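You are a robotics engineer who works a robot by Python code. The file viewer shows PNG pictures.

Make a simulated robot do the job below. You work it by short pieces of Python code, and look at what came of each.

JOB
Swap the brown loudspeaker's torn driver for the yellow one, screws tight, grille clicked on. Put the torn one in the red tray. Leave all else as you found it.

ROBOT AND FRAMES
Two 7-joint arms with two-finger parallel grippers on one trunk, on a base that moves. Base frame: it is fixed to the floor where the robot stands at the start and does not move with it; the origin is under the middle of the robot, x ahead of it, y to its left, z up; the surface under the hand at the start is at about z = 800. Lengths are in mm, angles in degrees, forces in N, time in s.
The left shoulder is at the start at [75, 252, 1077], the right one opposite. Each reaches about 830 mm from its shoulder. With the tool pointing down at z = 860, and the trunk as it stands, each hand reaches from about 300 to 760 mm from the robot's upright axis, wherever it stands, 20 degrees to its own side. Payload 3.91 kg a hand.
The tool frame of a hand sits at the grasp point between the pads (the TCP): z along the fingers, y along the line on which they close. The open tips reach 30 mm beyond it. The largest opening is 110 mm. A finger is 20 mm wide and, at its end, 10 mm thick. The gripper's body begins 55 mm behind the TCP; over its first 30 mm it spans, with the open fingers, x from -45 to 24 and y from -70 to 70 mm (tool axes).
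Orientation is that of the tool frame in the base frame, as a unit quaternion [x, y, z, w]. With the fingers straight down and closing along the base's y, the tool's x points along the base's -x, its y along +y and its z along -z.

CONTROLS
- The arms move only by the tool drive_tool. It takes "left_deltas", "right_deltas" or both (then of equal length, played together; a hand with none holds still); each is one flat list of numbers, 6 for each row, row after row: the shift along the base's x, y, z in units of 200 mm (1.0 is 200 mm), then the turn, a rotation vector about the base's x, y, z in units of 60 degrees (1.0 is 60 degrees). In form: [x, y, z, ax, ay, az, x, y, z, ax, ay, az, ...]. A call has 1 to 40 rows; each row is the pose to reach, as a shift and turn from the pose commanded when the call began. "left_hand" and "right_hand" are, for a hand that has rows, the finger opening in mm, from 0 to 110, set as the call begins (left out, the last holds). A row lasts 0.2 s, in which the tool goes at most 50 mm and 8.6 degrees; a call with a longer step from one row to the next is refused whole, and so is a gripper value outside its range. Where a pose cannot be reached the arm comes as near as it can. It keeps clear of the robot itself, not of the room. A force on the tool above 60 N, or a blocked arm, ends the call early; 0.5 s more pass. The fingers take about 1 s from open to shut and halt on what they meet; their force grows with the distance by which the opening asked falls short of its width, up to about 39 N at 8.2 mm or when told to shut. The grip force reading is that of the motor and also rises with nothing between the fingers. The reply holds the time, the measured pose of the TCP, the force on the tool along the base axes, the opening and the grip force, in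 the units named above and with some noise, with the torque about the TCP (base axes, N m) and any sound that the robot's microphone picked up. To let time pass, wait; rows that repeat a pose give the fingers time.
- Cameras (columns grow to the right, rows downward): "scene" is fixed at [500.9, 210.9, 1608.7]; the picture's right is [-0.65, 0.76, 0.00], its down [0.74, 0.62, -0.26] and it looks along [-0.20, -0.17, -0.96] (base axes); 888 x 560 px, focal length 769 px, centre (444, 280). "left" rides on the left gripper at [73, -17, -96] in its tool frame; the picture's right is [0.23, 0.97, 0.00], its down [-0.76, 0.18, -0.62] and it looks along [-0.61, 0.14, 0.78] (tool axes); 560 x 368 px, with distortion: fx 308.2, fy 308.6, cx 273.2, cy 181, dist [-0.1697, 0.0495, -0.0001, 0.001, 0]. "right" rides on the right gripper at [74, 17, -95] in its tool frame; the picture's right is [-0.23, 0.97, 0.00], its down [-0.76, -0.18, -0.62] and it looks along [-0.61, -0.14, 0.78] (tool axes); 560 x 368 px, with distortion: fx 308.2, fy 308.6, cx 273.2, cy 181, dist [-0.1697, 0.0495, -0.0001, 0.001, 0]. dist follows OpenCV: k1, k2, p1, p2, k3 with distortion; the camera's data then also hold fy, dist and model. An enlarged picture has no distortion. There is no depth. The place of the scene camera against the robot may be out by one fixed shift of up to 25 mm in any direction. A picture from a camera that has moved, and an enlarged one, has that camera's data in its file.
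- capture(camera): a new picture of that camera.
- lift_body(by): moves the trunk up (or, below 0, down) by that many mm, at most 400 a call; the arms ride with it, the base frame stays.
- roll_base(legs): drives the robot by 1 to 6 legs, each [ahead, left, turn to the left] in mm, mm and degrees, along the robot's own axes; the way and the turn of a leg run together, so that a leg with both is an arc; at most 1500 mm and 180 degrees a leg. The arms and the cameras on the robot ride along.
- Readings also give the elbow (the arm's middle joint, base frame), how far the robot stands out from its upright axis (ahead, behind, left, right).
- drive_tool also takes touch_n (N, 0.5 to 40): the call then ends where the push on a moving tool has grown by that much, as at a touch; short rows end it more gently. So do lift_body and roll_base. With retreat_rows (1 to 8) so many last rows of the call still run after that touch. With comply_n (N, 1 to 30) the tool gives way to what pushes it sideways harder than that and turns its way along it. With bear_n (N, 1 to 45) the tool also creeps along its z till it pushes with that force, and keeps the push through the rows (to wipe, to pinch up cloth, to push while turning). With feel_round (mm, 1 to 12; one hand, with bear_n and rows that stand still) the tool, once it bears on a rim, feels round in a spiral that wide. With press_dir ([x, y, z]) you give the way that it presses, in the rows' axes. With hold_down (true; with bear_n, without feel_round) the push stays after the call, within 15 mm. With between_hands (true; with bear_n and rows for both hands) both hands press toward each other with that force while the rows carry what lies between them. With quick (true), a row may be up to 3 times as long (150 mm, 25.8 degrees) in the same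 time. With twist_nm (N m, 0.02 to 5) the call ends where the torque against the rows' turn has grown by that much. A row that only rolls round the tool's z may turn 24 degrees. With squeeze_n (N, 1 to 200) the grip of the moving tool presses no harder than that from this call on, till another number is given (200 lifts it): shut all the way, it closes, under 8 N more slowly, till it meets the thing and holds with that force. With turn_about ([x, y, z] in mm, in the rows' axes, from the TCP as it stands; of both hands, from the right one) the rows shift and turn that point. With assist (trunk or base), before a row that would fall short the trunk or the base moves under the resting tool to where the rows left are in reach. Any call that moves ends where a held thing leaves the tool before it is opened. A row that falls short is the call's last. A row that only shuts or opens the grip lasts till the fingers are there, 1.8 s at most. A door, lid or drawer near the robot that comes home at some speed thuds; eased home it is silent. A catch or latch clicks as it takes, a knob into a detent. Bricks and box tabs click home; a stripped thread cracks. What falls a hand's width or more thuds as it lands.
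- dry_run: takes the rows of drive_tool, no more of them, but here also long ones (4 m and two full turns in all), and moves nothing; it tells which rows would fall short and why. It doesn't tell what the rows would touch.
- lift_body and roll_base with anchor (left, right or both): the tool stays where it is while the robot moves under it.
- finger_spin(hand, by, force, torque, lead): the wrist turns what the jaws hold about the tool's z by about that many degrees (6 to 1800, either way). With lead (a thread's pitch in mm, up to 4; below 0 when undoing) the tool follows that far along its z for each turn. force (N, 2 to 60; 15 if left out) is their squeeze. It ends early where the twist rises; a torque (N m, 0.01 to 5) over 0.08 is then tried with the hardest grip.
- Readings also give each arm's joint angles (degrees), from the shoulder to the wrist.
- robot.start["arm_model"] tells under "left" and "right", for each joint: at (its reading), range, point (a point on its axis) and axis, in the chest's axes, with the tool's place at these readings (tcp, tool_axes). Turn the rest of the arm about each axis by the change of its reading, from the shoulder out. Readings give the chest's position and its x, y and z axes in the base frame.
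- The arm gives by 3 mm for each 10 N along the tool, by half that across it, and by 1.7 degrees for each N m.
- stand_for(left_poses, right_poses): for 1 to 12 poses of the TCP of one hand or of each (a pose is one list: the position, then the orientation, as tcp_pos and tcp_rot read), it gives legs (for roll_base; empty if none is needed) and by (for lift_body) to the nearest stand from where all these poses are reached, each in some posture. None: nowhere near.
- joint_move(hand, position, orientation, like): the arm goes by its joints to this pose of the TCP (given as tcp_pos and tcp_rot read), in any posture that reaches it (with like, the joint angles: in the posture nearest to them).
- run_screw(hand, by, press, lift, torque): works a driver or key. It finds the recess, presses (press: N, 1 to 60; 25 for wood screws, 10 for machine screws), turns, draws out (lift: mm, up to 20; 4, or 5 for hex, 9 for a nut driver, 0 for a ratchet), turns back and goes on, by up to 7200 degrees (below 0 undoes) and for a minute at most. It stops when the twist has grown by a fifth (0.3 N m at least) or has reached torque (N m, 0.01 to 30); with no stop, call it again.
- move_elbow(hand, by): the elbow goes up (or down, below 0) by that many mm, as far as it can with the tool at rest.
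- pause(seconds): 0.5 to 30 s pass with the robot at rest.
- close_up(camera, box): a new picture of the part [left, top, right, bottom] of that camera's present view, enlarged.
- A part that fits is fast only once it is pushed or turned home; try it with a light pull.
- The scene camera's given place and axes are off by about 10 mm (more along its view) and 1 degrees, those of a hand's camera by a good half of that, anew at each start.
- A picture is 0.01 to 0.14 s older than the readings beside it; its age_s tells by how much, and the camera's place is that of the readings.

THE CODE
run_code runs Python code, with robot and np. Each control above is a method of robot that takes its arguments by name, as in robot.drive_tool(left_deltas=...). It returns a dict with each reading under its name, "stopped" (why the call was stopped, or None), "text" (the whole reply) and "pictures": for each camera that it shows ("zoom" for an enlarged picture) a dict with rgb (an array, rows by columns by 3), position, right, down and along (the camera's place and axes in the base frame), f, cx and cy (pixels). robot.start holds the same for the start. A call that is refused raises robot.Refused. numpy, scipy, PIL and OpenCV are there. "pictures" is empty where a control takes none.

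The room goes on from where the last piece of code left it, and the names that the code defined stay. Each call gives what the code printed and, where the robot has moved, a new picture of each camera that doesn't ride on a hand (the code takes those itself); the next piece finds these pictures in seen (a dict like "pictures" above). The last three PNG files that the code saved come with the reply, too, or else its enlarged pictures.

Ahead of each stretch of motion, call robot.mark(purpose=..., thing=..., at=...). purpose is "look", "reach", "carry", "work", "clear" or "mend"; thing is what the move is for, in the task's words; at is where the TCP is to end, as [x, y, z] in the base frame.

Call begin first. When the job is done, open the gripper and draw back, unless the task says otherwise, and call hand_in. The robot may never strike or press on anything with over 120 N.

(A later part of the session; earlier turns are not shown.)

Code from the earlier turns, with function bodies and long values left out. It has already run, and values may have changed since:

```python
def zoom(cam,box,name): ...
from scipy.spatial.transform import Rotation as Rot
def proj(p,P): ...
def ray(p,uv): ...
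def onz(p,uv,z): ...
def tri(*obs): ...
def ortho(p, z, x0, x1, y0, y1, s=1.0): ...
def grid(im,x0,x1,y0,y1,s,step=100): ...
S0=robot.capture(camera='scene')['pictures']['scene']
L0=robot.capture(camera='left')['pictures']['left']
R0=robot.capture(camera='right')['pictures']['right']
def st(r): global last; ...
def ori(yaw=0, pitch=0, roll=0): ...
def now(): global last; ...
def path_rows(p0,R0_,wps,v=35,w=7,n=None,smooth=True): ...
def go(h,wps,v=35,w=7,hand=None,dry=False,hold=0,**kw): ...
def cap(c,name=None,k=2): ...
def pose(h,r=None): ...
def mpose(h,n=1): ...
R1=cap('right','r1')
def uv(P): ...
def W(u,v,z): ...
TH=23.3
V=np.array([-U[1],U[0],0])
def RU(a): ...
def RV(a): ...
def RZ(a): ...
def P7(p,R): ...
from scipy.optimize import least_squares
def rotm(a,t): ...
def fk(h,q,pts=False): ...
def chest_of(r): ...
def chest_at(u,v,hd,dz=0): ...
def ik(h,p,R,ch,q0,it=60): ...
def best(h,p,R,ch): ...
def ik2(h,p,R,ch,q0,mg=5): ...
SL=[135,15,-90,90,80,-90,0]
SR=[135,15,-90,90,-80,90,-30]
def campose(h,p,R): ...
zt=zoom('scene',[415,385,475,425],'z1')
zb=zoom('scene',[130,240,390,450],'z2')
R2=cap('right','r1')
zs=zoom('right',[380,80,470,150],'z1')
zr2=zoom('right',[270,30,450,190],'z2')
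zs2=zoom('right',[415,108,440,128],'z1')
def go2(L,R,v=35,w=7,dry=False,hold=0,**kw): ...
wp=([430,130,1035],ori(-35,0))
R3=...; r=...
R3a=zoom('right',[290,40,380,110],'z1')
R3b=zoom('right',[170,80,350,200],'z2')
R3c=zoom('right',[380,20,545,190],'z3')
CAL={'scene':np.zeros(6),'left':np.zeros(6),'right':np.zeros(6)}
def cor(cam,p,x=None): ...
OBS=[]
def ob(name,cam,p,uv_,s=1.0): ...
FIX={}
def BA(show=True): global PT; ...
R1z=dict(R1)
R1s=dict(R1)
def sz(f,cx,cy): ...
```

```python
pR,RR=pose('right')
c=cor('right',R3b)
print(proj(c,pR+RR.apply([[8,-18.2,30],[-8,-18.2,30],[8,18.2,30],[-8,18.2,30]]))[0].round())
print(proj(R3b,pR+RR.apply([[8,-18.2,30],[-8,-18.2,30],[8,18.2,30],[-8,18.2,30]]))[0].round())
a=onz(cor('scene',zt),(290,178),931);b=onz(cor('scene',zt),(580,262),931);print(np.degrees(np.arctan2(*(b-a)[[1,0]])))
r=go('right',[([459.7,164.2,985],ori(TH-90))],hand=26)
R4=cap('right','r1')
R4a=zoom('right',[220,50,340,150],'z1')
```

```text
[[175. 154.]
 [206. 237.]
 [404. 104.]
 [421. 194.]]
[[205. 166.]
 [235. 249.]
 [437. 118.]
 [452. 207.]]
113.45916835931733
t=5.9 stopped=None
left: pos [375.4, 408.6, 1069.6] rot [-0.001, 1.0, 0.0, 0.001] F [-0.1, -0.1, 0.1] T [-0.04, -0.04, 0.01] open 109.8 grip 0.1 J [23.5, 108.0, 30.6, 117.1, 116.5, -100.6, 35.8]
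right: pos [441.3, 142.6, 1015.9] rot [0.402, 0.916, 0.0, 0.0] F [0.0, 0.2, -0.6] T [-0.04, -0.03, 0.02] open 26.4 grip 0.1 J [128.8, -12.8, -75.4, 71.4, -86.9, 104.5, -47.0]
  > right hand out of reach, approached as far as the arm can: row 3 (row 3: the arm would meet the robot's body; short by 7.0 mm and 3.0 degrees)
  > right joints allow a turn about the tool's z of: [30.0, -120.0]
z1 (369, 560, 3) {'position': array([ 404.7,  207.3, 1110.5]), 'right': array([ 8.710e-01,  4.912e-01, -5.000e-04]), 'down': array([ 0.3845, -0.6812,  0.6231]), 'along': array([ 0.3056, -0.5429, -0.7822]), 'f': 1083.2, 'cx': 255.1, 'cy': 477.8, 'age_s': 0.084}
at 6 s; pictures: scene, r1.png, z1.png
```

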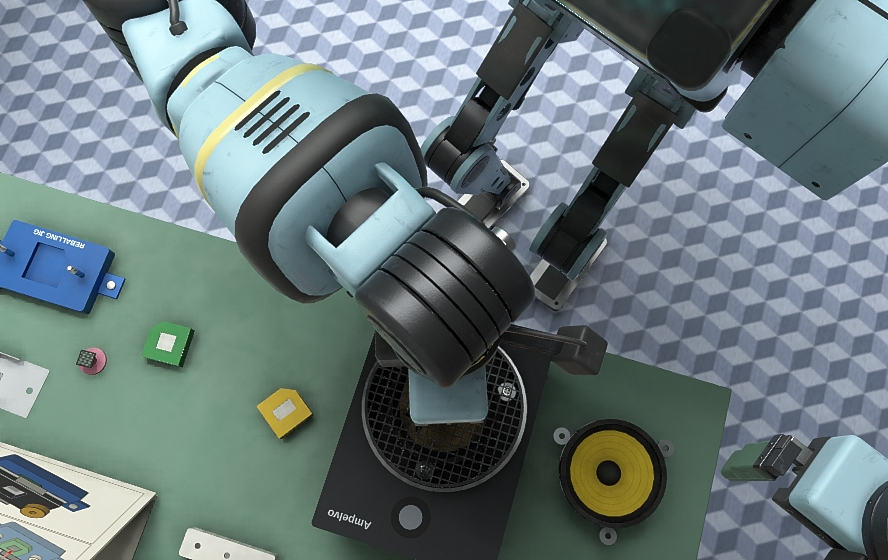

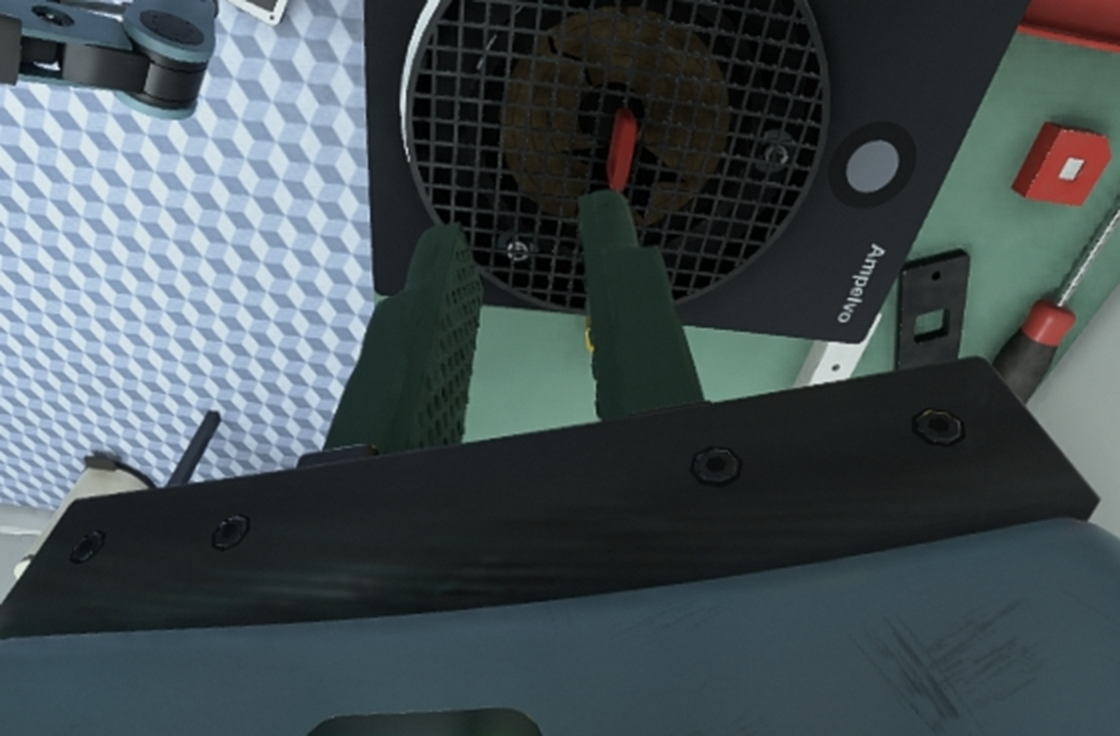

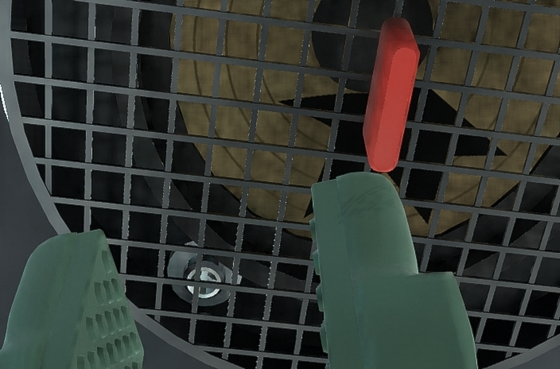

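```python
for p,pos,q in [(R0,[496.5,-21.8,1064.9],[0,1,0.001,0]),(R1,[547.1,-14.5,1089.1],[-0.17,0.97,0.029,0.17]),(R2,[519.4,39.6,1075.3],[-0.068,0.99,0.009,0.125]),(R3,[430.5,130.4,1033.8],[0.3,0.954,0,-0.003]),(R4,[441.3,142.6,1015.9],[0.402,0.916,0,0])]:
    Ri=Rot.from_quat(q).inv();print(Ri.apply(p['position']-pos).round(1),Ri.apply(p['along']).round(4),Ri.apply(p['right']).round(4))
R4b=zoom('right',[370,40,560,200],'z1')
R4c=zoom('right',[195,85,330,175],'z2')
tasks=[('R sd2','right',W(808,-165,822),RV(-12)*ori(TH-90)),('R rack','right',W(675,-230,850),ori(TH)),('R gput','right',W(432,-255,845),ori(TH-90)),('R gputhi','right',W(440,-255,980),ori(TH-90)),('R tab','right',W(487,-31,950),ori(TH-90)),('R sB','right',W(457,18,935),ori(TH-90)),('R new','right',W(485,140,880),ori(TH)),
('L sA','left',W(457,-80,1100),ori(TH)),('L sC','left',W(544,-32,1100),ori(TH))]
for stand in [(40,-30,TH,0),(70,-30,TH,0),(90,-30,TH,0),(70,-30,TH,50)]:
    ch=chest_at(*stand);print(stand)
    for n,h,p,R in tasks:
        q,e=ik2(h,p,R,ch,SL if h=='left' else SR,2);print('  ',n,np.round(q),round(e,1))
```

```text
[ 71.6  16.9 -95.1] [-0.6072 -0.1434  0.7815] [-0.2271  0.9739  0.0021]
[ 74.4  16.3 -96.1] [-0.6079 -0.1418  0.7813] [-2.273e-01  9.738e-01 -1.000e-04]
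[ 74.   15.8 -95.9] [-0.6083 -0.142   0.7809] [-2.265e-01  9.740e-01  7.000e-04]
[ 73.1  15.8 -95.8] [-0.6058 -0.1419  0.7828] [-2.272e-01  9.739e-01  6.000e-04]
[ 72.4  16.9 -94.6] [-0.6065 -0.1426  0.7822] [-2.282e-01  9.736e-01  5.000e-04]
z1 (369, 560, 3) {'position': array([ 404.7,  207.3, 1110.5]), 'right': array([ 8.710e-01,  4.912e-01, -5.000e-04]), 'down': array([ 0.3845, -0.6812,  0.6231]), 'along': array([ 0.3056, -0.5429, -0.7822]), 'f': 613.7, 'cx': -108.0, 'cy': 325.7, 'age_s': 0.084}
z2 (369, 560, 3) {'position': array([ 404.7,  207.3, 1110.5]), 'right': array([ 8.710e-01,  4.912e-01, -5.000e-04]), 'down': array([ 0.3845, -0.6812,  0.6231]), 'along': array([ 0.3056, -0.5429, -0.7822]), 'f': 1228.0, 'cx': 324.7, 'cy': 392.9, 'age_s': 0.084}
(40, -30, 23.3, 0)
   R sd2 [ 115.   -5.  -86.   11. -100.   70.  -74.] 17.1
   R rack [ 122.   27.  -98.   69.  -86.   83. -139.] 0.0
   R gput [122.  57. -99. 131. -95.  83. -15.] 0.0
   R gputhi [141.  55. -93. 127. -74.  93. -18.] 0.0
   R tab [137.  14. -96. 102. -76.  85.  -4.] 0.0
   R sB [135.   7. -96. 101. -77.  84.   3.] 0.0
   R new [124. -15. -95.  70. -85.  86. -95.] 0.0
   L sA [150.   5. -85.  88. 118. -97.  86.] 0.0
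   L sC [149.   8. -92.  76. 117. -98.  69.] 0.0
(70, -30, 23.3, 0)
   R sd2 [115.   2. -90.  27. -97.  73. -64.] 0.0
   R rack [ 123.   32.  -99.   79.  -87.   82. -133.] 0.0
   R gput [122.  59. -99. 137. -97.  84. -11.] 0.0
   R gputhi [140.  58. -92. 133. -72.  94. -14.] 0.0
   R tab [137.  15. -95. 108. -76.  85.   1.] 0.0
   R sB [135.   7. -95. 106. -77.  83.   8.] 0.0
   R new [125. -15. -95.  76. -85.  85. -89.] 0.0
   L sA [150.   5. -83.  93. 119. -97.  92.] 0.0
   L sC [150.  10. -90.  83. 117. -98.  75.] 0.0
(90, -30, 23.3, 0)
   R sd2 [116.  10. -92.  43. -98.  74. -55.] 0.0
   R rack [ 123.   35.  -99.   85.  -88.   82. -130.] 0.0
   R gput [121.  60. -99. 141. -97.  84.  -8.] 0.0
   R gputhi [140.  59. -90. 137. -71.  94. -11.] 0.0
   R tab [137.  15. -94. 111. -76.  85.   5.] 0.0
   R sB [135.   6. -94. 109. -78.  83.  12.] 0.0
   R new [125. -15. -95.  80. -85.  85. -85.] 0.0
   L sA [150.   5. -81.  96. 119. -97.  95.] 0.0
   L sC [150.  11. -88.  88. 118. -98.  79.] 0.0
(70, -30, 23.3, 50)
   R sd2 [ 110.   -5.  -87.   12. -100.   68.  -72.] 0.7
   R rack [ 117.   31.  -98.   77.  -91.   79. -134.] 0.0
   R gput [ 112.   58.  -99.  135. -106.   82.  -11.] 0.0
   R gputhi [135.  58. -95. 136. -81.  89. -13.] 0.0
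   R tab [131.  15. -98. 109. -82.  82.   3.] 0.0
   R sB [130.   6. -98. 107. -84.  81.   9.] 0.0
   R new [117. -15. -95.  76. -93.  85. -89.] 0.0
   L sA [145.   6. -86.  98. 114. -93.  94.] 0.0
   L sC [145.  12. -92.  89. 113. -94.  77.] 0.0
at 6 s; pictures: z1.png, z2.png
```

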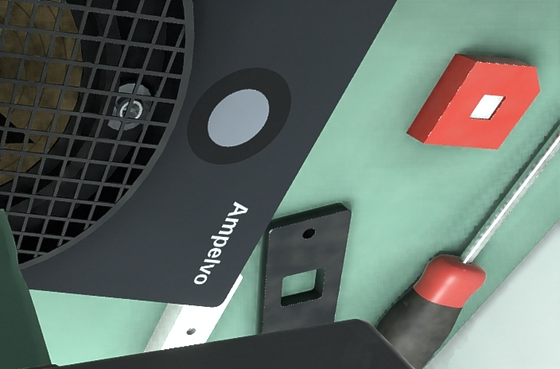

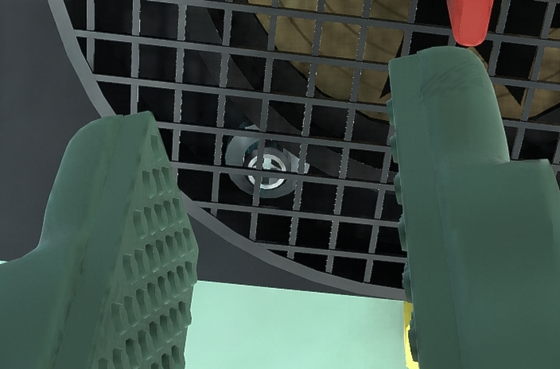

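```python
ob('tweeter','right',R4b,(238.5,117.5));ob('red','right',R4b,(487,107));ob('bhole','right',R4b,(308.5,233.5));ob('hole3','right',R4b,(190.5,331));ob('sC','right',R4b,(130,109),1.5)
ob('sA','right',R4c,(267,171),2);ob('tab','right',R4a,(395.5,108.5),2.5)
robot.mark(purpose='reach',thing='grille tab',at=[460,164,952])
r=robot.roll_base(legs=[[82,-12.7,23.2]],anchor='right');st(r);print(r['robot x, y, heading'],r['chest position'],r['chest axes'])
R5=cap('right','r1')
```

```text
t=10.0 stopped=None
left: pos [262.4, 529.2, 1071.3] rot [-0.203, 0.979, 0.0, 0.0] F [0.7, -1.2, -0.2] T [0.0, -0.03, 0.0] open 109.8 grip 0.0 J [23.5, 108.0, 30.6, 117.1, 116.5, -100.6, 35.8]
right: pos [442.3, 144.5, 1015.4] rot [0.401, 0.916, 0.001, 0.0] F [-0.2, -0.7, -0.5] T [-0.01, 0.01, 0.03] open 26.4 grip 0.1 J [125.3, 14.2, -71.2, 111.0, -79.0, 106.8, -10.4]
[81.9, 1.8, 23.4] [133.1, 26.5, 1087.9] [[0.7847, 0.3382, -0.5195], [-0.3958, 0.9183, 0.0001], [0.4771, 0.2056, 0.8545]]
at 10 s; pictures: scene, r1.png
```

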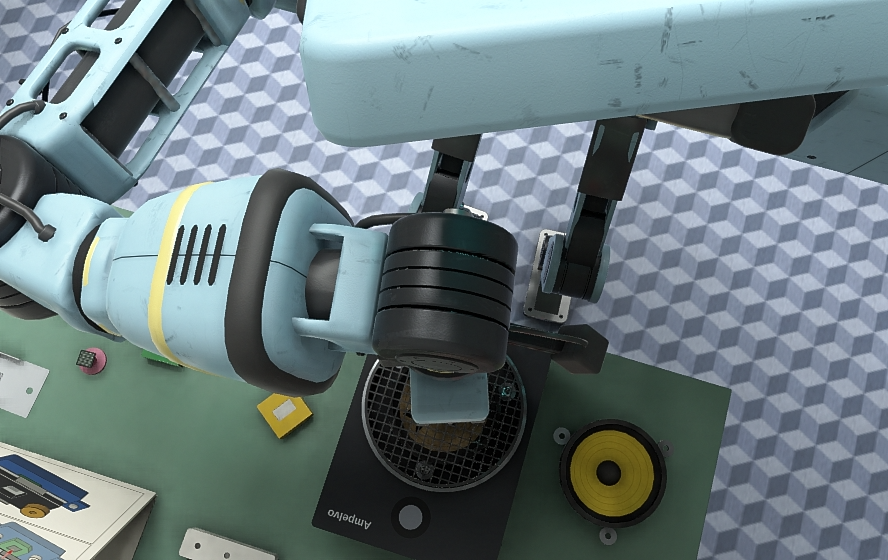

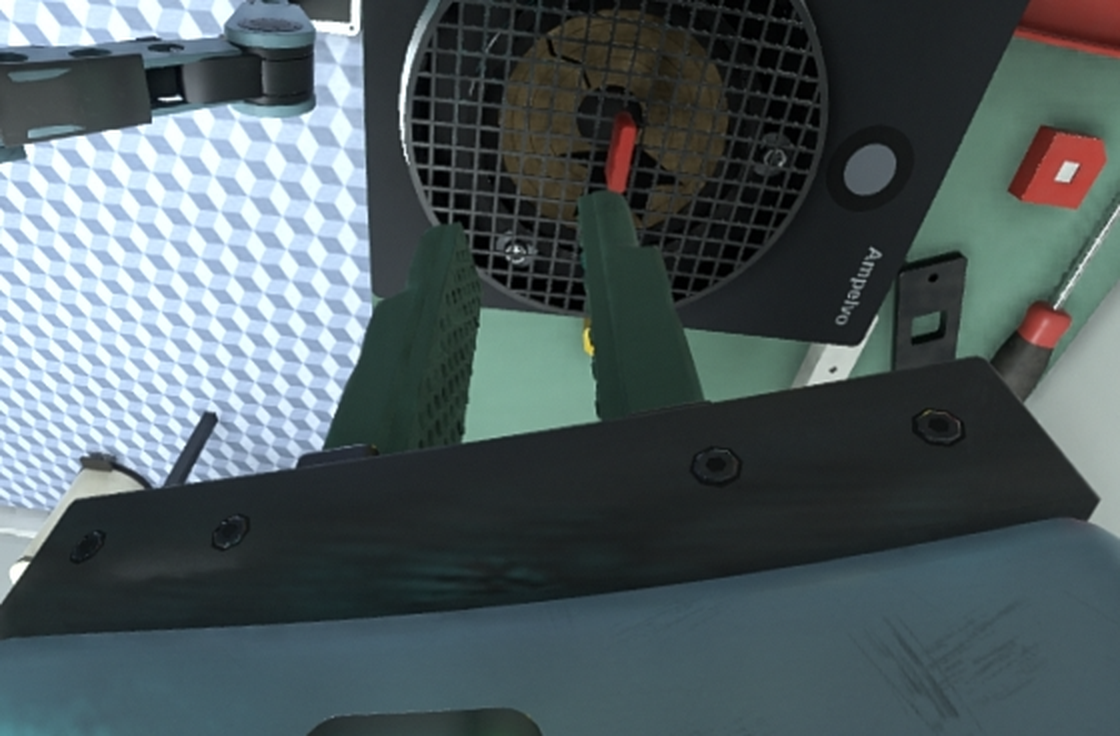

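```python
def go(h,wps,v=35,w=7,hand=None,dry=False,hold=0,check=True,**kw):
    p0,R_=pose(h)
    rows=path_rows(p0,R_,wps,v,w)
    rows+=rows[-6:]*hold
    a={h+'_deltas':rows}
    if dry or check:
        r=robot.dry_run(**a)
        if dry: print(r['text']);return r
        if 'every row is in reach' not in r['text']: raise Exception(r['text'])
    if hand is not None: a[h+'_hand']=hand
    r=robot.drive_tool(**a,**kw); st(r); return r
BA(False);print(PT['tab'])
t=PT['tab']
r=go('right',[([t[0],t[1],978],ori(TH-90))])
R6=cap('right','r1')
R6a=zoom('right',[195,50,330,175],'z1')
R6b=zoom('right',[370,0,560,180],'z2')
```

```text
scene [-15.98   1.5   11.92  -0.77   0.09   0.02] [5.95 5.65 6.36 0.43 0.52 0.35]
left [-0. -0.  0.  0. -0. -0.] [4.  4.  5.  0.6 0.6 0.6]
right [-0.5   9.76 -2.38 -0.16  0.78 -0.24] [1.94 3.11 1.86 0.32 0.35 0.24]
[461.31257071 157.86723231 937.49366344]
t=11.1 stopped=None
left: pos [262.3, 529.2, 1071.2] rot [-0.203, 0.979, 0.0, -0.001] F [0.4, 0.3, 0.3] T [-0.01, 0.0, -0.01] open 109.8 grip 0.1 J [23.5, 108.0, 30.6, 117.1, 116.4, -100.5, 35.8]
right: pos [460.9, 158.3, 977.5] rot [0.548, 0.836, -0.002, 0.001] F [0.4, -1.0, 0.6] T [-0.01, 0.0, 0.01] open 26.4 grip 0.0 J [128.8, 15.6, -82.2, 108.4, -79.9, 97.1, 3.7]
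  > right joints allow a turn about the tool's z of: [170.0, -170.0]
z1 (369, 560, 3) {'position': array([ 445.9,  230.3, 1071.9]), 'right': array([9.839e-01, 1.787e-01, 4.000e-04]), 'down': array([ 0.1393, -0.7683,  0.6248]), 'along': array([ 0.1119, -0.6147, -0.7808]), 'f': 871.3, 'cx': 312.4, 'cy': 385.9, 'age_s': 0.093}
z2 (369, 560, 3) {'position': array([ 445.9,  230.3, 1071.9]), 'right': array([9.839e-01, 1.787e-01, 4.000e-04]), 'down': array([ 0.1393, -0.7683,  0.6248]), 'along': array([ 0.1119, -0.6147, -0.7808]), 'f': 542.3, 'cx': -30.4, 'cy': 370.8, 'age_s': 0.093}
at 11 s; pictures: scene, r1.png, z1.png, z2.png
```

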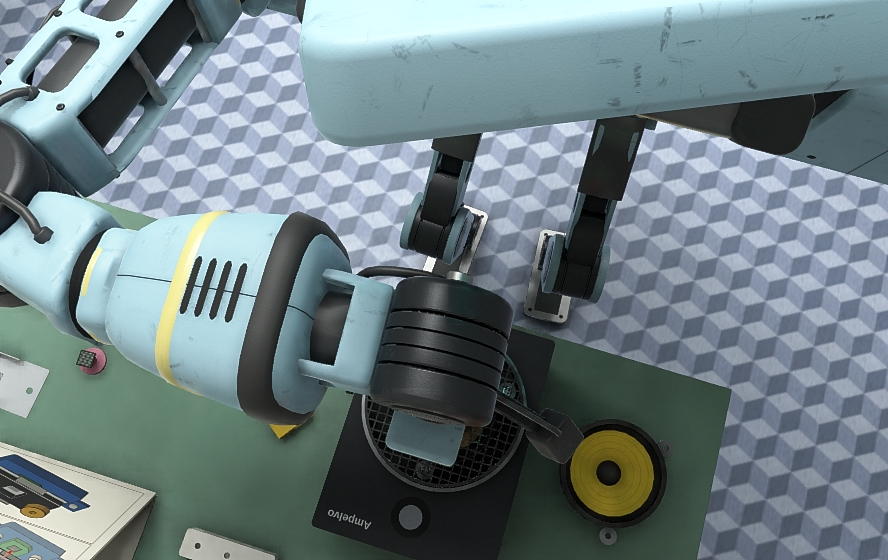

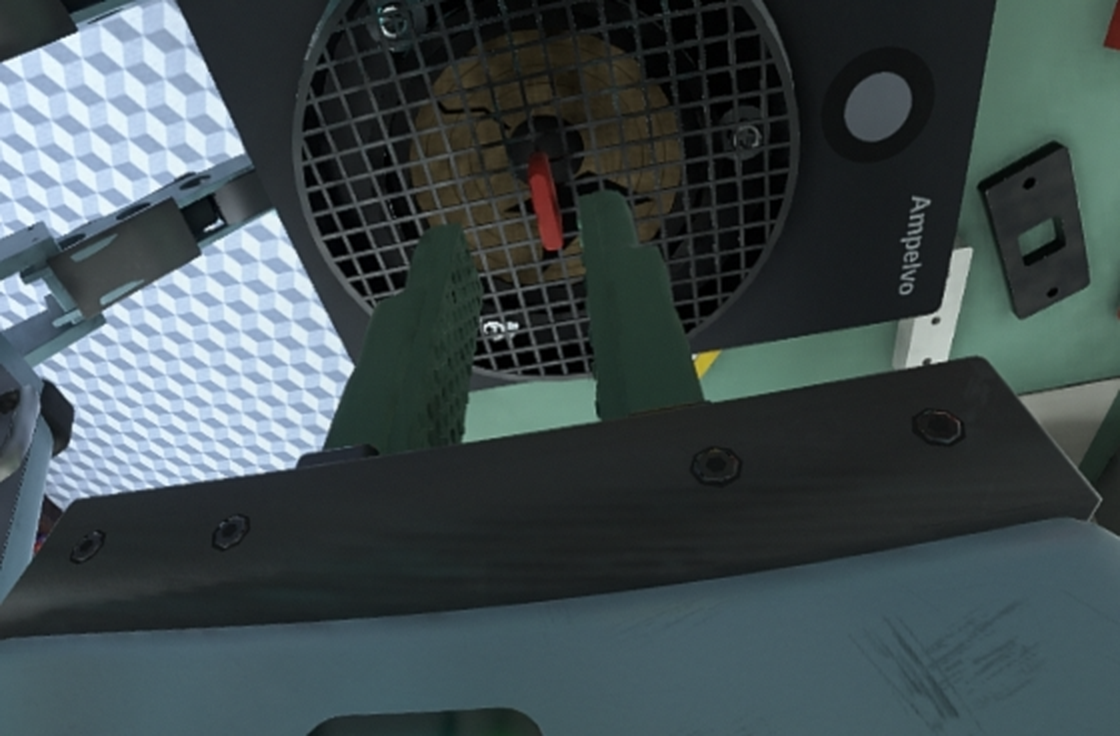

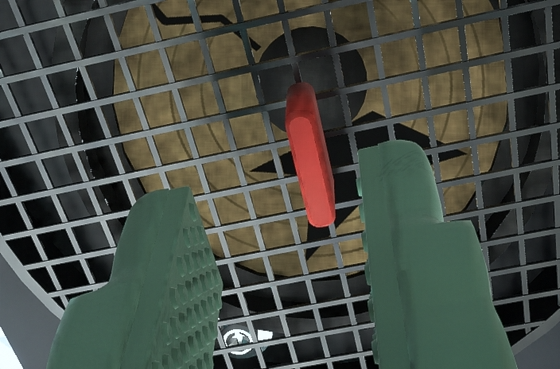

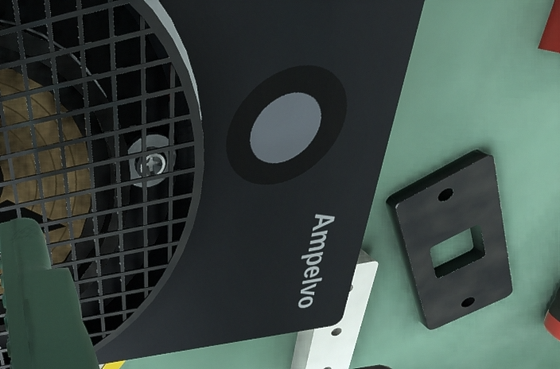

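```python
ob('tweeter','right',R6b,(285.5,127.5));ob('bhole','right',R6b,(446,194));ob('hole2','right',R6b,(336,331.5));ob('sC','right',R6b,(153,166),1.5)
ob('sA','right',R6a,(238,341),2);ob('tab','right',R6a,(315,172),2.5);ob('sB','right',R6,(196,11),1)
READ={}
def key(p): return tuple(np.round(p['position'],0))
for p,pos,q in [(R0,[496.5,-21.8,1064.9],0),(R1,[547.1,-14.5,1089.1],0),(R2,[519.4,39.6,1075.3],0),(R3,[430.5,130.4,1033.8],0),(R4,[441.3,142.6,1015.9],0),(R6,[460.9,158.3,977.5],0)]: READ[key(p)]=np.array(pos)
NOM={'right':dict(position=np.array([73.5,16.8,-95.3]),right=np.array([-0.2272,0.9739,0.0005]),along=np.array([-0.607,-0.1422,0.7819]))}
NOM['right']['down']=np.cross(NOM['right']['along'],NOM['right']['right'])
Ri=Rot.from_quat(robot.start['left_tcp_rot']).inv()
NOM['left']=dict(position=np.array([73.2,-16.8,-95.7]),**{k:Ri.apply(L0[k]) for k in ['right','down','along']})
def toolview(h,p):
    d={k:v for k,v in p.items() if k!='rgb'};d.update(NOM[h]);return d
def toolpose(h,p):
    A=np.stack([p['right'],p['down'],p['along']],1);N=np.stack([NOM[h][k] for k in ['right','down','along']],1)
    R=Rot.from_matrix(A@N.T);return p['position']-R.apply(NOM[h]['position']),R
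FOB=[] # hand, view, sx, sy, opening, uv, sigma
FOB+=[('right',toolview('right',R3b),1,-1,36.4,(163,108),3),('right',toolview('right',R3b),-1,-1,36.4,(199,208),3),('right',toolview('right',R3b),1,1,36.4,(403,57),3)]
FOB+=[('right',toolview('right',R4c),1,-1,26.4,(152,111),3),('right',toolview('right',R4c),-1,-1,26.4,(197,244),4),('right',toolview('right',R4c),1,1,26.4,(389,60),3)]
FOB+=[('right',toolview('right',R0),1,-1,110.3,(151.5,131),1),('right',toolview('right',R0),-1,-1,110.3,(165.5,160.5),1),('right',toolview('right',R0),1,1,110.3,(381,81.5),1),('right',toolview('right',R0),-1,1,110.3,(382,118),2)]
def BA(show=True,mix=0.0,vs=1.0):
    global PT,VW,FT
    names=sorted({o[0] for o in OBS if sum(q[0]==o[0] for q in OBS)>=2 or o[0] in FIX})
    use=[]
    for o in OBS:
        if o[0] not in names: continue
        p=dict(o[2])
        if mix and key(p) in READ: p['position']=p['position']+mix*(READ[key(p)]-toolpose(o[1],p)[0])
        use.append((o[0],o[1],p,o[3],o[4],key(o[2])))
    views=sorted({o[5] for o in use if o[1]!='scene'})
    X0=[]
    for n in names:
        oo=[(cor(o[1],o[2]),o[3]) for o in OBS if o[0]==n]
        X0.append(tri(*oo)[0] if len(oo)>1 and n not in FIX else np.array(FIX[n][0],float))
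    cams=['scene','left','right'];nP=3*len(names);nV=3*len(views)
    pri=np.r_[[12,12,18,1,1,1],[5,5,6,.6,.6,.6],[5,5,6,.6,.6,.6]]
    ci=np.array([cams.index(o[1]) for o in use]);pi=np.array([names.index(o[0]) for o in use]);vi=np.array([views.index(o[5]) if o[1]!='scene' else len(views) for o in use])
    pos=np.array([o[2]['position'] for o in use]);A=np.array([np.stack([o[2][k] for k in ['right','down','along']],1) for o in use])
    def nrm(p,q):
        o,d=ray(p,q);d=np.linalg.solve(np.stack([p[k] for k in ['right','down','along']],1),d);return d[:2]/d[2]
    xy=np.array([nrm(o[2],o[3]) for o in use]);sg=np.array([np.hypot(o[4]/o[2]['f'],0.0008 if o[1]!='scene' else 0) for o in use])
    fxy=np.array([nrm(o[1],o[5]) for o in FOB])
    def f(x):
        C=x[:18].reshape(3,6);P=x[18:18+nP].reshape(-1,3);D=np.r_[x[18+nP:18+nP+nV].reshape(-1,3),np.zeros((1,3))];F=x[-4:]
        Rc=Rot.from_rotvec(C[:,3:],degrees=True).as_matrix()
        d=np.einsum('nji,nj->ni',A,P[pi]-pos-D[vi])-C[ci,:3];d=np.einsum('nji,nj->ni',Rc[ci],d)
        out=[x[:18]/pri,((d[:,:2]/d[:,2:]-xy)/sg[:,None]).ravel(),D[:-1].ravel()/vs,(F-[0,9.5,30,0.3])/[.7,1,1,.5]]
        for (h,p,sx,sy,op,q,s),t in zip(FOB,fxy):
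            i=cams.index(h);X=np.array([F[0]+sx*F[1],sy*(op/2+F[3]),F[2]])-p['position']
            e=Rc[i].T@(np.array([X@p[k] for k in ['right','down','along']])-C[i,:3]);out.append((e[:2]/e[2]-t)*p['f']/s)
        for n,(Pf,s) in FIX.items():
            if n in names: out.append((P[names.index(n)]-np.array(Pf))/np.array(s))
        return np.concatenate(out)
    sol=least_squares(f,np.r_[np.concatenate([CAL[c] for c in cams]),np.concatenate(X0),np.zeros(nV),0,9.5,30,.3],loss='soft_l1',f_scale=1.5,max_nfev=60)
    sd=np.sqrt(np.diag(np.linalg.pinv(sol.jac.T@sol.jac)));FT=sol.x[-4:]
    print('cost',round(sol.cost,1),'finger',FT.round(2))
    for i,c in enumerate(cams):
        CAL[c]=sol.x[6*i:6*i+6];print(c,CAL[c].round(2),sd[6*i:6*i+6].round(2))
    PT={n:sol.x[18+3*j:21+3*j] for j,n in enumerate(names)}
    VW=dict(zip(views,sol.x[18+nP:18+nP+nV].reshape(-1,3)))
    res=sol.fun[18:18+2*len(use)].reshape(-1,2)
    if show:
        for j,n in enumerate(names): print(n,PT[n].round(1),uv(PT[n]),sd[18+3*j:21+3*j].round(1),[round(float(np.linalg.norm(r)),1) for o,r in zip(use,res) if o[0]==n])
        for k,v in VW.items(): print(np.array(k),v.round(1))
BA(False,0,0.3);BA(False,1,0.3);BA(False,-1,0.3);BA(True,0,1)
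```

```text
cost 45.0 finger [-0.21  9.26 30.1   0.62]
scene [-12.13  10.52  19.22  -0.38  -0.18   0.18] [4.17 3.45 3.68 0.31 0.35 0.22]
left [-0.  0. -0.  0. -0.  0.] [5.  5.  6.  0.6 0.6 0.6]
right [ 3.56  8.54 -0.35 -0.06  0.49 -0.19] [0.6  0.96 0.99 0.2  0.22 0.14]
cost 62.2 finger [-0.88  9.26 29.1   0.69]
scene [-12.75  10.48  16.62  -0.39  -0.12   0.16] [4.27 3.62 3.87 0.32 0.36 0.24]
left [-0. -0.  0.  0.  0.  0.] [5.  5.  6.  0.6 0.6 0.6]
right [ 3.68  9.52 -1.12 -0.17  0.49 -0.14] [0.63 1.22 1.15 0.22 0.23 0.16]
cost 53.3 finger [ 0.59  9.28 31.17  0.62]
scene [-10.44   9.3   22.07  -0.44  -0.29   0.27] [4.19 3.48 3.86 0.31 0.36 0.23]
left [-0. -0. -0.  0.  0.  0.] [5.  5.  6.  0.6 0.6 0.6]
right [ 3.41  7.54  0.07  0.07  0.48 -0.22] [0.63 1.17 1.15 0.2  0.23 0.16]
cost 35.7 finger [ 0.06  9.26 30.12  0.69]
scene [-10.76  10.29  18.69  -0.38  -0.23   0.34] [4.53 3.95 4.44 0.35 0.38 0.26]
left [ 0. -0. -0. -0. -0.  0.] [5.  5.  6.  0.6 0.6 0.6]
right [ 3.8   8.57 -0.8   0.01  0.37 -0.15] [0.7  1.02 1.2  0.22 0.26 0.18]
bhole [706.4 169.1 808.7] [ 715.7 -124.1  808.7] [1.7 1.1 3.5] [0.5, 0.9, 1.0, 0.4, 1.1]
easel [701.3  -8.6 805.9] [ 640.7 -285.3  805.9] [2.1 1.5 3.7] [0.1, 0.5, 0.3, 0.2]
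green [ 588.9 -106.5  811.3] [ 498.7 -330.7  811.3] [1.8 2.2 4. ] [0.3, 0.2, 0.2]
hole1 [708.4  58.6 815.5] [ 673.8 -226.4  815.5] [1.7 1.3 3.2] [0.5, 0.6, 0.2, 0.4]
hole2 [696.3  86.4 815.7] [ 673.7 -196.1  815.7] [1.5 1.1 3.2] [0.7, 0.6, 0.8, 0.3]
hole3 [662.3 100.5 849.1] [ 648.  -169.6  849.1] [1.6 1.1 3. ] [1.1, 10.4, 1.9]
pin [ 583.9 -196.8  805.2] [ 458.4 -411.7  805.2] [2.4 3.5 5.1] [0.7, 0.5, 0.4]
red [715.8 259.3 814.3] [760.  -44.9 814.3] [2.  1.4 3.7] [0.2, 0.4, 0.5, 0.7, 0.4]
sA [456.  104.1 912.1] [460.  -84.8 912.1] [0.8 0.9 2.2] [0.2, 0.1, 0.7, 0.4]
sB [418.  194.4 915.4] [460.8  13.2 915.4] [1.  0.9 4.2] [0.0, 0.1]
sC [514.7 182.4 913. ] [544.9 -36.1 913. ] [0.8 0.8 2.2] [1.2, 0.2, 1.0, 1.0]
sdtip [757.7 295.2 807. ] [812.7 -28.6 807. ] [3.2 2.  4.6] [0.9, 1.1]
stencil [ 739.  -227.6  786. ] [ 588.7 -501.3  786. ] [7.6 6.2 9.6] [0.8, 0.2, 0.5]
tab [463.  160.7 937.8] [488.8 -35.6 937.8] [0.8 0.8 2. ] [0.2, 0.2, 0.4, 0.5]
tweeter [552.6 198.  905.5] [585.8 -36.7 905.5] [0.9 0.8 2.1] [1.0, 0.5, 0.9, 1.5, 0.5, 0.1, 0.5]
yellow [561.4  33.6 812. ] [ 528.9 -191.2  812. ] [1.1 1.2 3. ] [0.4, 0.6, 0.3]
[ 380.  185. 1130.] [0.7 0.4 1.2]
[ 405.  207. 1110.] [-0.3  0.4 -1. ]
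[ 423.   42. 1150.] [-0.4 -0.   0. ]
[ 425.   -5. 1160.] [-0.  0.  0.]
[ 445.  -34. 1154.] [ 0.5 -0.2 -0. ]
[ 446.  230. 1072.] [-0.4 -0.5 -0. ]
at 11 s; pictures: none, as the robot has not moved
```

```python
OBS=[(('hole2',)+o[1:]) if (o[0]=='hole3' and o[3][0]==190.5) else o for o in OBS]
BA(True,0,0.7)
def onplane(p,q,n,c):
    o,d=ray(p,q);return o+d*(c-o@n)/(d@n)
vt=PT['tab']@V
for p,q in [(R6a,(299,82)),(R3a,(283,81)),(R4a,(397,17))]: print(uv(onplane(cor('right',p),q,V,vt+11)))
for q in [(499,394),(435,443),(540,400),(256,234),(226,334)]: print(uv(onz(cor('scene',zb),q,812)))
print(uv(onz(cor('scene',zb),(600,75),800)),uv(onz(cor('scene',zb),(700,400),905)))
```

```text
cost 17.7 finger [ 0.04  9.29 30.08  0.69]
scene [-10.34   9.13  19.63  -0.5   -0.29   0.27] [4.35 3.76 4.08 0.33 0.37 0.25]
left [-0.  0. -0. -0.  0. -0.] [5.  5.  6.  0.6 0.6 0.6]
right [ 3.41  8.25 -0.97 -0.13  0.52 -0.13] [0.67 1.   1.14 0.21 0.25 0.17]
bhole [706.1 169.3 810.4] [ 715.5 -123.8  810.4] [1.4 0.9 3.1] [0.4, 0.6, 1.0, 0.5, 0.9]
easel [701.6  -7.9 806.8] [ 641.3 -284.8  806.8] [1.9 1.4 3.4] [0.1, 0.3, 0.2, 0.2]
green [ 589.5 -105.8  811.7] [ 499.5 -330.3  811.7] [1.7 2.  3.7] [0.3, 0.1, 0.1]
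hole1 [708.5  59.2 816.5] [ 674.2 -225.9  816.5] [1.5 1.2 2.9] [0.4, 0.3, 0.2, 0.3]
hole2 [696.3  86.8 816.9] [ 673.8 -195.7  816.9] [1.3 1.  2.8] [0.6, 0.5, 1.0, 0.2, 0.0]
hole3 [684.2 113.8 818. ] [ 673.4 -166.1  818. ] [3.  1.7 4.7] [0.0, 0.1]
pin [ 584.7 -196.2  805.3] [ 459.4 -411.4  805.3] [2.2 3.2 4.8] [0.7, 0.6, 0.5]
red [715.  259.4 816.3] [759.3 -44.6 816.3] [1.8 1.2 3.4] [0.1, 0.3, 0.2, 1.0, 0.6]
sA [456.3 104.2 912.6] [460.3 -84.8 912.6] [0.7 0.8 2. ] [0.4, 0.0, 0.6, 0.4]
sB [418.2 194.3 915.2] [460.9  13.  915.2] [0.9 0.8 4. ] [0.0, 0.1]
sC [514.8 182.4 913.6] [545.  -36.1 913.6] [0.7 0.6 2. ] [1.2, 0.1, 0.9, 0.8]
sdtip [756.1 294.9 809.7] [811.1 -28.2 809.7] [2.9 1.8 4.3] [1.0, 1.2]
stencil [ 741.4 -227.8  784.5] [ 590.8 -502.5  784.5] [7.3 5.8 9.2] [0.7, 0.2, 0.6]
tab [463.2 160.6 938. ] [488.9 -35.7 938. ] [0.6 0.6 1.9] [0.2, 0.2, 0.4, 0.6]
tweeter [552.5 198.1 906.3] [585.8 -36.6 906.3] [0.7 0.7 1.9] [1.0, 0.7, 1.1, 1.3, 0.6, 0.3, 0.6]
yellow [561.7  34.1 813.1] [ 529.4 -190.9  813.1] [1.  1.  2.7] [0.4, 0.6, 0.4]
[ 380.  185. 1130.] [0.8 0.3 0.9]
[ 405.  207. 1110.] [-0.4  0.3 -0.7]
[ 423.   42. 1150.] [-0.5  0.2 -0.1]
[ 425.   -5. 1160.] [-0.   0.1 -0.1]
[ 445.  -34. 1154.] [ 0.5 -0.3  0.1]
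[ 446.  230. 1072.] [-0.3 -0.6  0. ]
[489.2 -24.7 923.1]
[486.7 -24.7 925.5]
[488.1 -24.7 928.2]
[ 509.6 -202.1  812. ]
[ 533.8 -218.9  812. ]
[ 507.2 -186.5  812. ]
[ 478.7 -312.9  812. ]
[ 518.1 -309.5  812. ]
[ 377.8 -209.7  800. ] [ 497.1 -114.9  905. ]
at 11 s; pictures: none, as the robot has not moved
```

```python
robot.mark(purpose='reach',thing='grille tab',at=[463.2,160.6,957])
r=go('right',[([463.2,160.6,970],ori(TH-90)),([463.2,160.6,957],None)],v=6,touch_n=4)
r=robot.drive_tool(right_deltas=[0]*6,right_hand=0);st(r)
R7=cap('right','r1')
R7a=zoom('right',[195,50,330,175],'z1')
```

```text
t=12.5 stopped=None
left: pos [262.3, 529.2, 1071.3] rot [-0.203, 0.979, 0.0, 0.0] F [0.4, 0.0, -0.2] T [-0.01, 0.02, 0.04] open 109.8 grip 0.1 J [23.5, 108.0, 30.6, 117.1, 116.4, -100.5, 35.8]
right: pos [461.7, 160.3, 957.3] rot [0.551, 0.835, 0.0, -0.003] F [-0.1, -0.5, 0.0] T [-0.01, 0.05, 0.02] open 26.4 grip 0.0 J [126.7, 15.9, -83.6, 108.7, -82.4, 95.4, 3.7]
  > right joints allow a turn about the tool's z of: [170.0, -170.0]
t=13.1 stopped=None
left: pos [262.2, 529.2, 1071.4] rot [-0.203, 0.979, 0.0, 0.0] F [0.4, -0.1, 0.2] T [-0.01, -0.01, 0.0] open 109.8 grip 0.1 J [23.5, 108.0, 30.6, 117.1, 116.4, -100.5, 35.8]
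right: pos [461.8, 160.3, 957.3] rot [0.552, 0.834, 0.002, -0.004] F [1.1, -0.4, -0.4] T [0.04, -0.01, 0.01] open 3.9 grip 39.0 J [126.7, 16.0, -83.6, 108.8, -82.5, 95.4, 3.7]
  > right joints allow a turn about the tool's z of: [170.0, -170.0]
  > heard: pop
z1 (369, 560, 3) {'position': array([ 449.7,  231.7, 1051.7]), 'right': array([ 0.9848,  0.1736, -0.0021]), 'down': array([ 0.1377, -0.7734,  0.6189]), 'along': array([ 0.1059, -0.6097, -0.7855]), 'f': 871.3, 'cx': 312.4, 'cy': 385.9, 'age_s': 0.081}
at 13 s; pictures: scene, r1.png, z1.png
```

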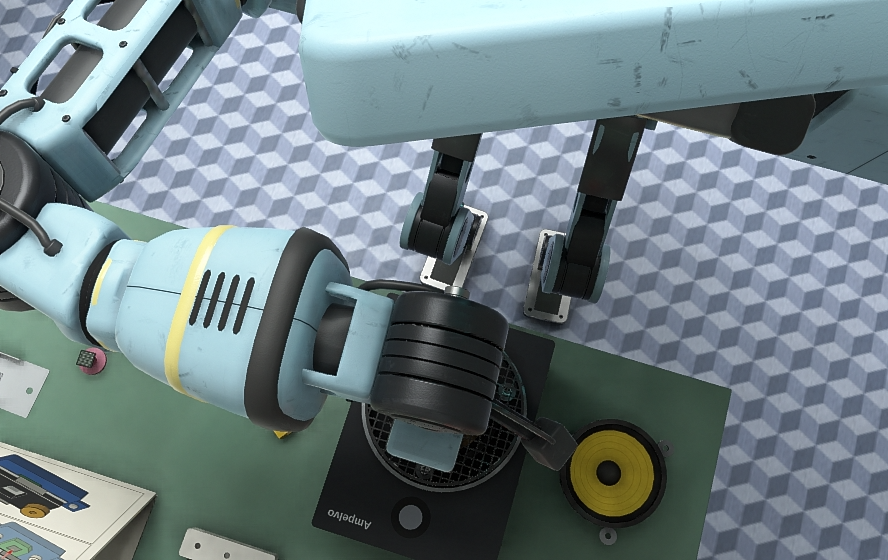

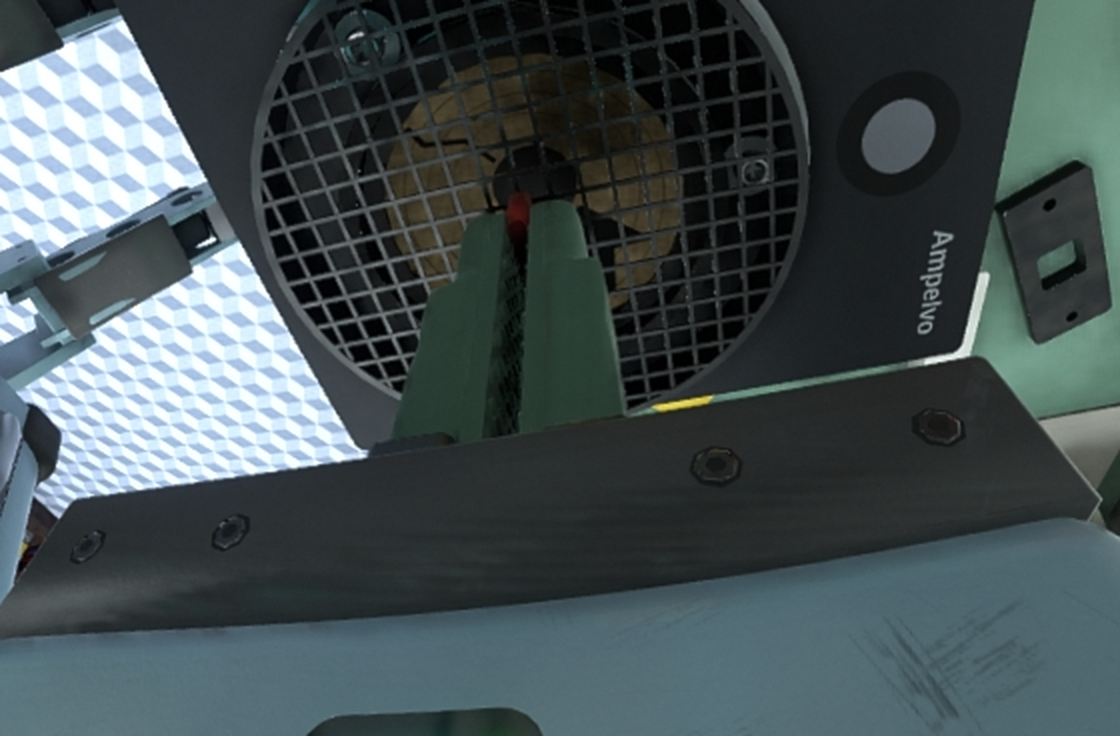

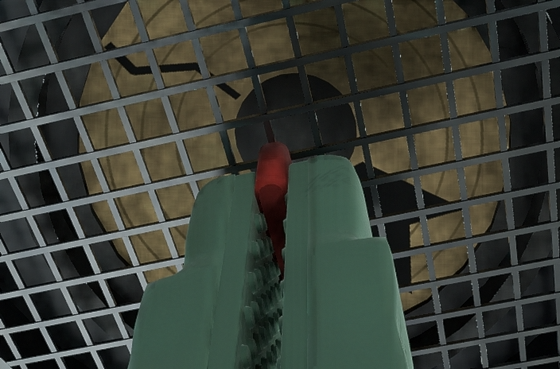

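```python
GR_SEAT=pose('right')
robot.mark(purpose='work',thing='grille',at=[461.8,160.3,995])
p,R=pose('right')
rows=[]
for dz in [2,5,9,15,25,38]: rows+=[0,0,dz/200,0,0,0]
r=robot.drive_tool(right_deltas=rows,touch_n=14);st(r)
R8=cap('right','r1')
```

```text
t=15.2 stopped=None
left: pos [262.2, 529.2, 1071.4] rot [-0.203, 0.979, 0.0, 0.0] F [0.2, 0.6, 0.3] T [-0.02, 0.01, 0.03] open 109.8 grip 0.0 J [23.5, 108.0, 30.6, 117.1, 116.4, -100.5, 35.8]
right: pos [462.3, 159.5, 995.3] rot [0.552, 0.834, 0.002, -0.004] F [-0.1, -0.3, -1.7] T [0.02, 0.04, -0.05] open 3.9 grip 39.5 J [129.9, 15.3, -80.4, 106.8, -78.4, 98.5, 3.3]
  > right joints allow a turn about the tool's z of: [190.0, -170.0]
at 15 s; pictures: scene, r1.png
```

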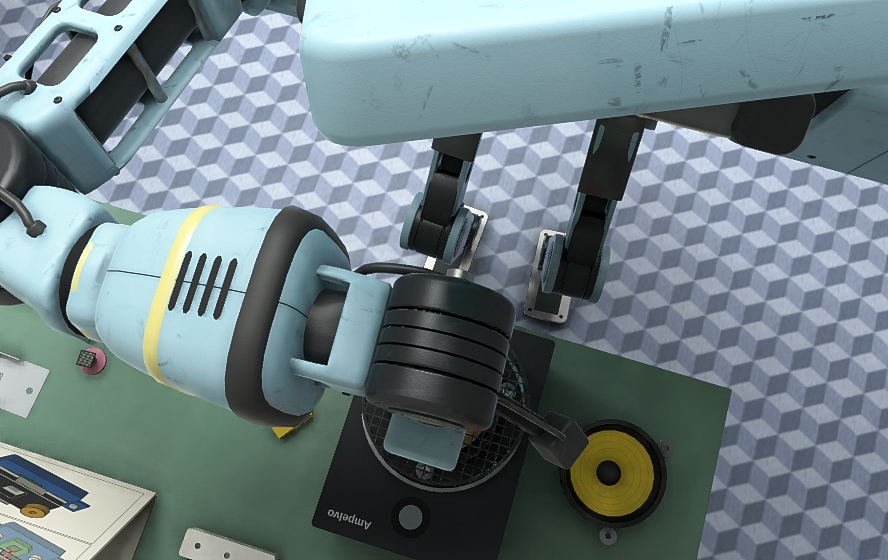

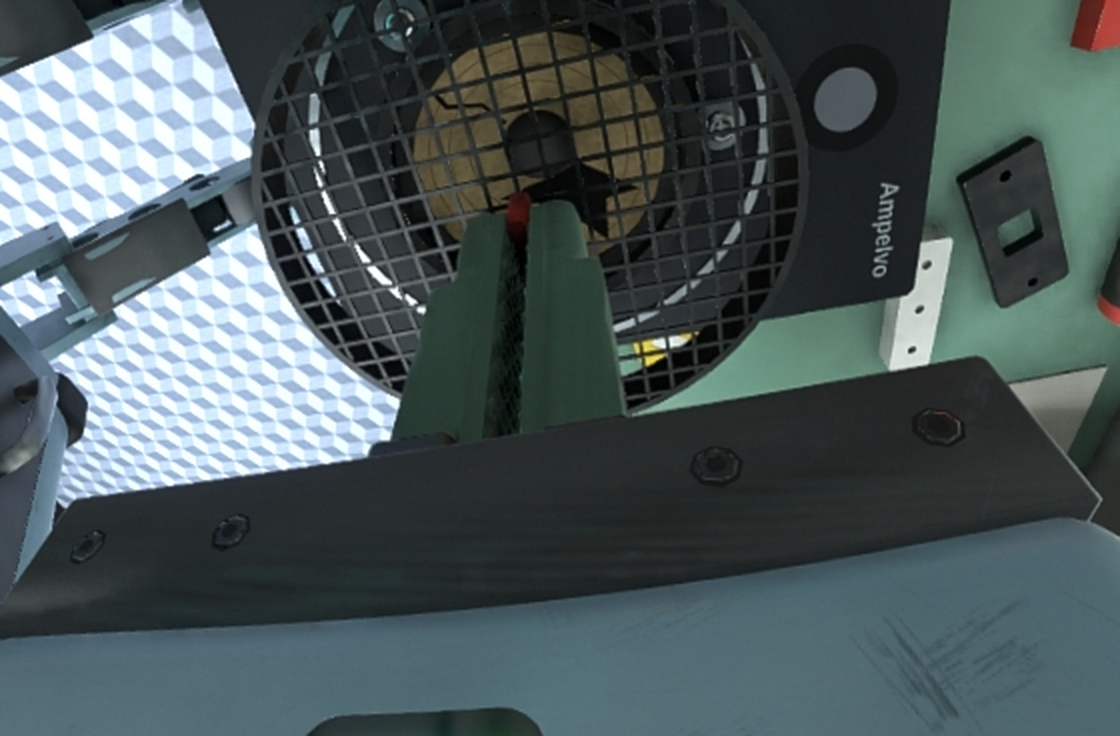

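```python
R8b=zoom('right',[370,0,560,190],'z2')
robot.mark(purpose='carry',thing='grille',at=W(433,-234,852).tolist())
r=go('right',[(W(460,-150,992),ori(TH-90)),(W(440,-215,965),None),(W(433,-234,920),None),(W(433,-234,875),None)])
R9=cap('right','r1')
```

```text
z2 (369, 560, 3) {'position': array([ 449.8,  233.8, 1090.3]), 'right': array([ 0.9846,  0.1746, -0.0051]), 'down': array([ 0.1402, -0.7727,  0.619 ]), 'along': array([ 0.1041, -0.6102, -0.7854]), 'f': 514.5, 'cx': -0.1, 'cy': 351.8, 'age_s': 0.1}
t=17.7 stopped=None
left: pos [262.3, 529.3, 1071.4] rot [-0.203, 0.979, 0.0, 0.0] F [-0.7, 0.8, -0.3] T [-0.01, 0.02, -0.02] open 109.8 grip 0.0 J [23.5, 108.0, 30.7, 117.1, 116.5, -100.6, 35.8]
right: pos [489.3, -42.6, 874.7] rot [0.548, 0.836, 0.001, 0.005] F [-0.7, -0.1, -0.2] T [0.02, -0.01, -0.01] open 3.9 grip 39.0 J [115.2, 54.3, -86.1, 138.2, -93.7, 92.3, -6.7]
  > right joints allow a turn about the tool's z of: [180.0, -160.0]
at 18 s; pictures: scene, z2.png, r1.png
```

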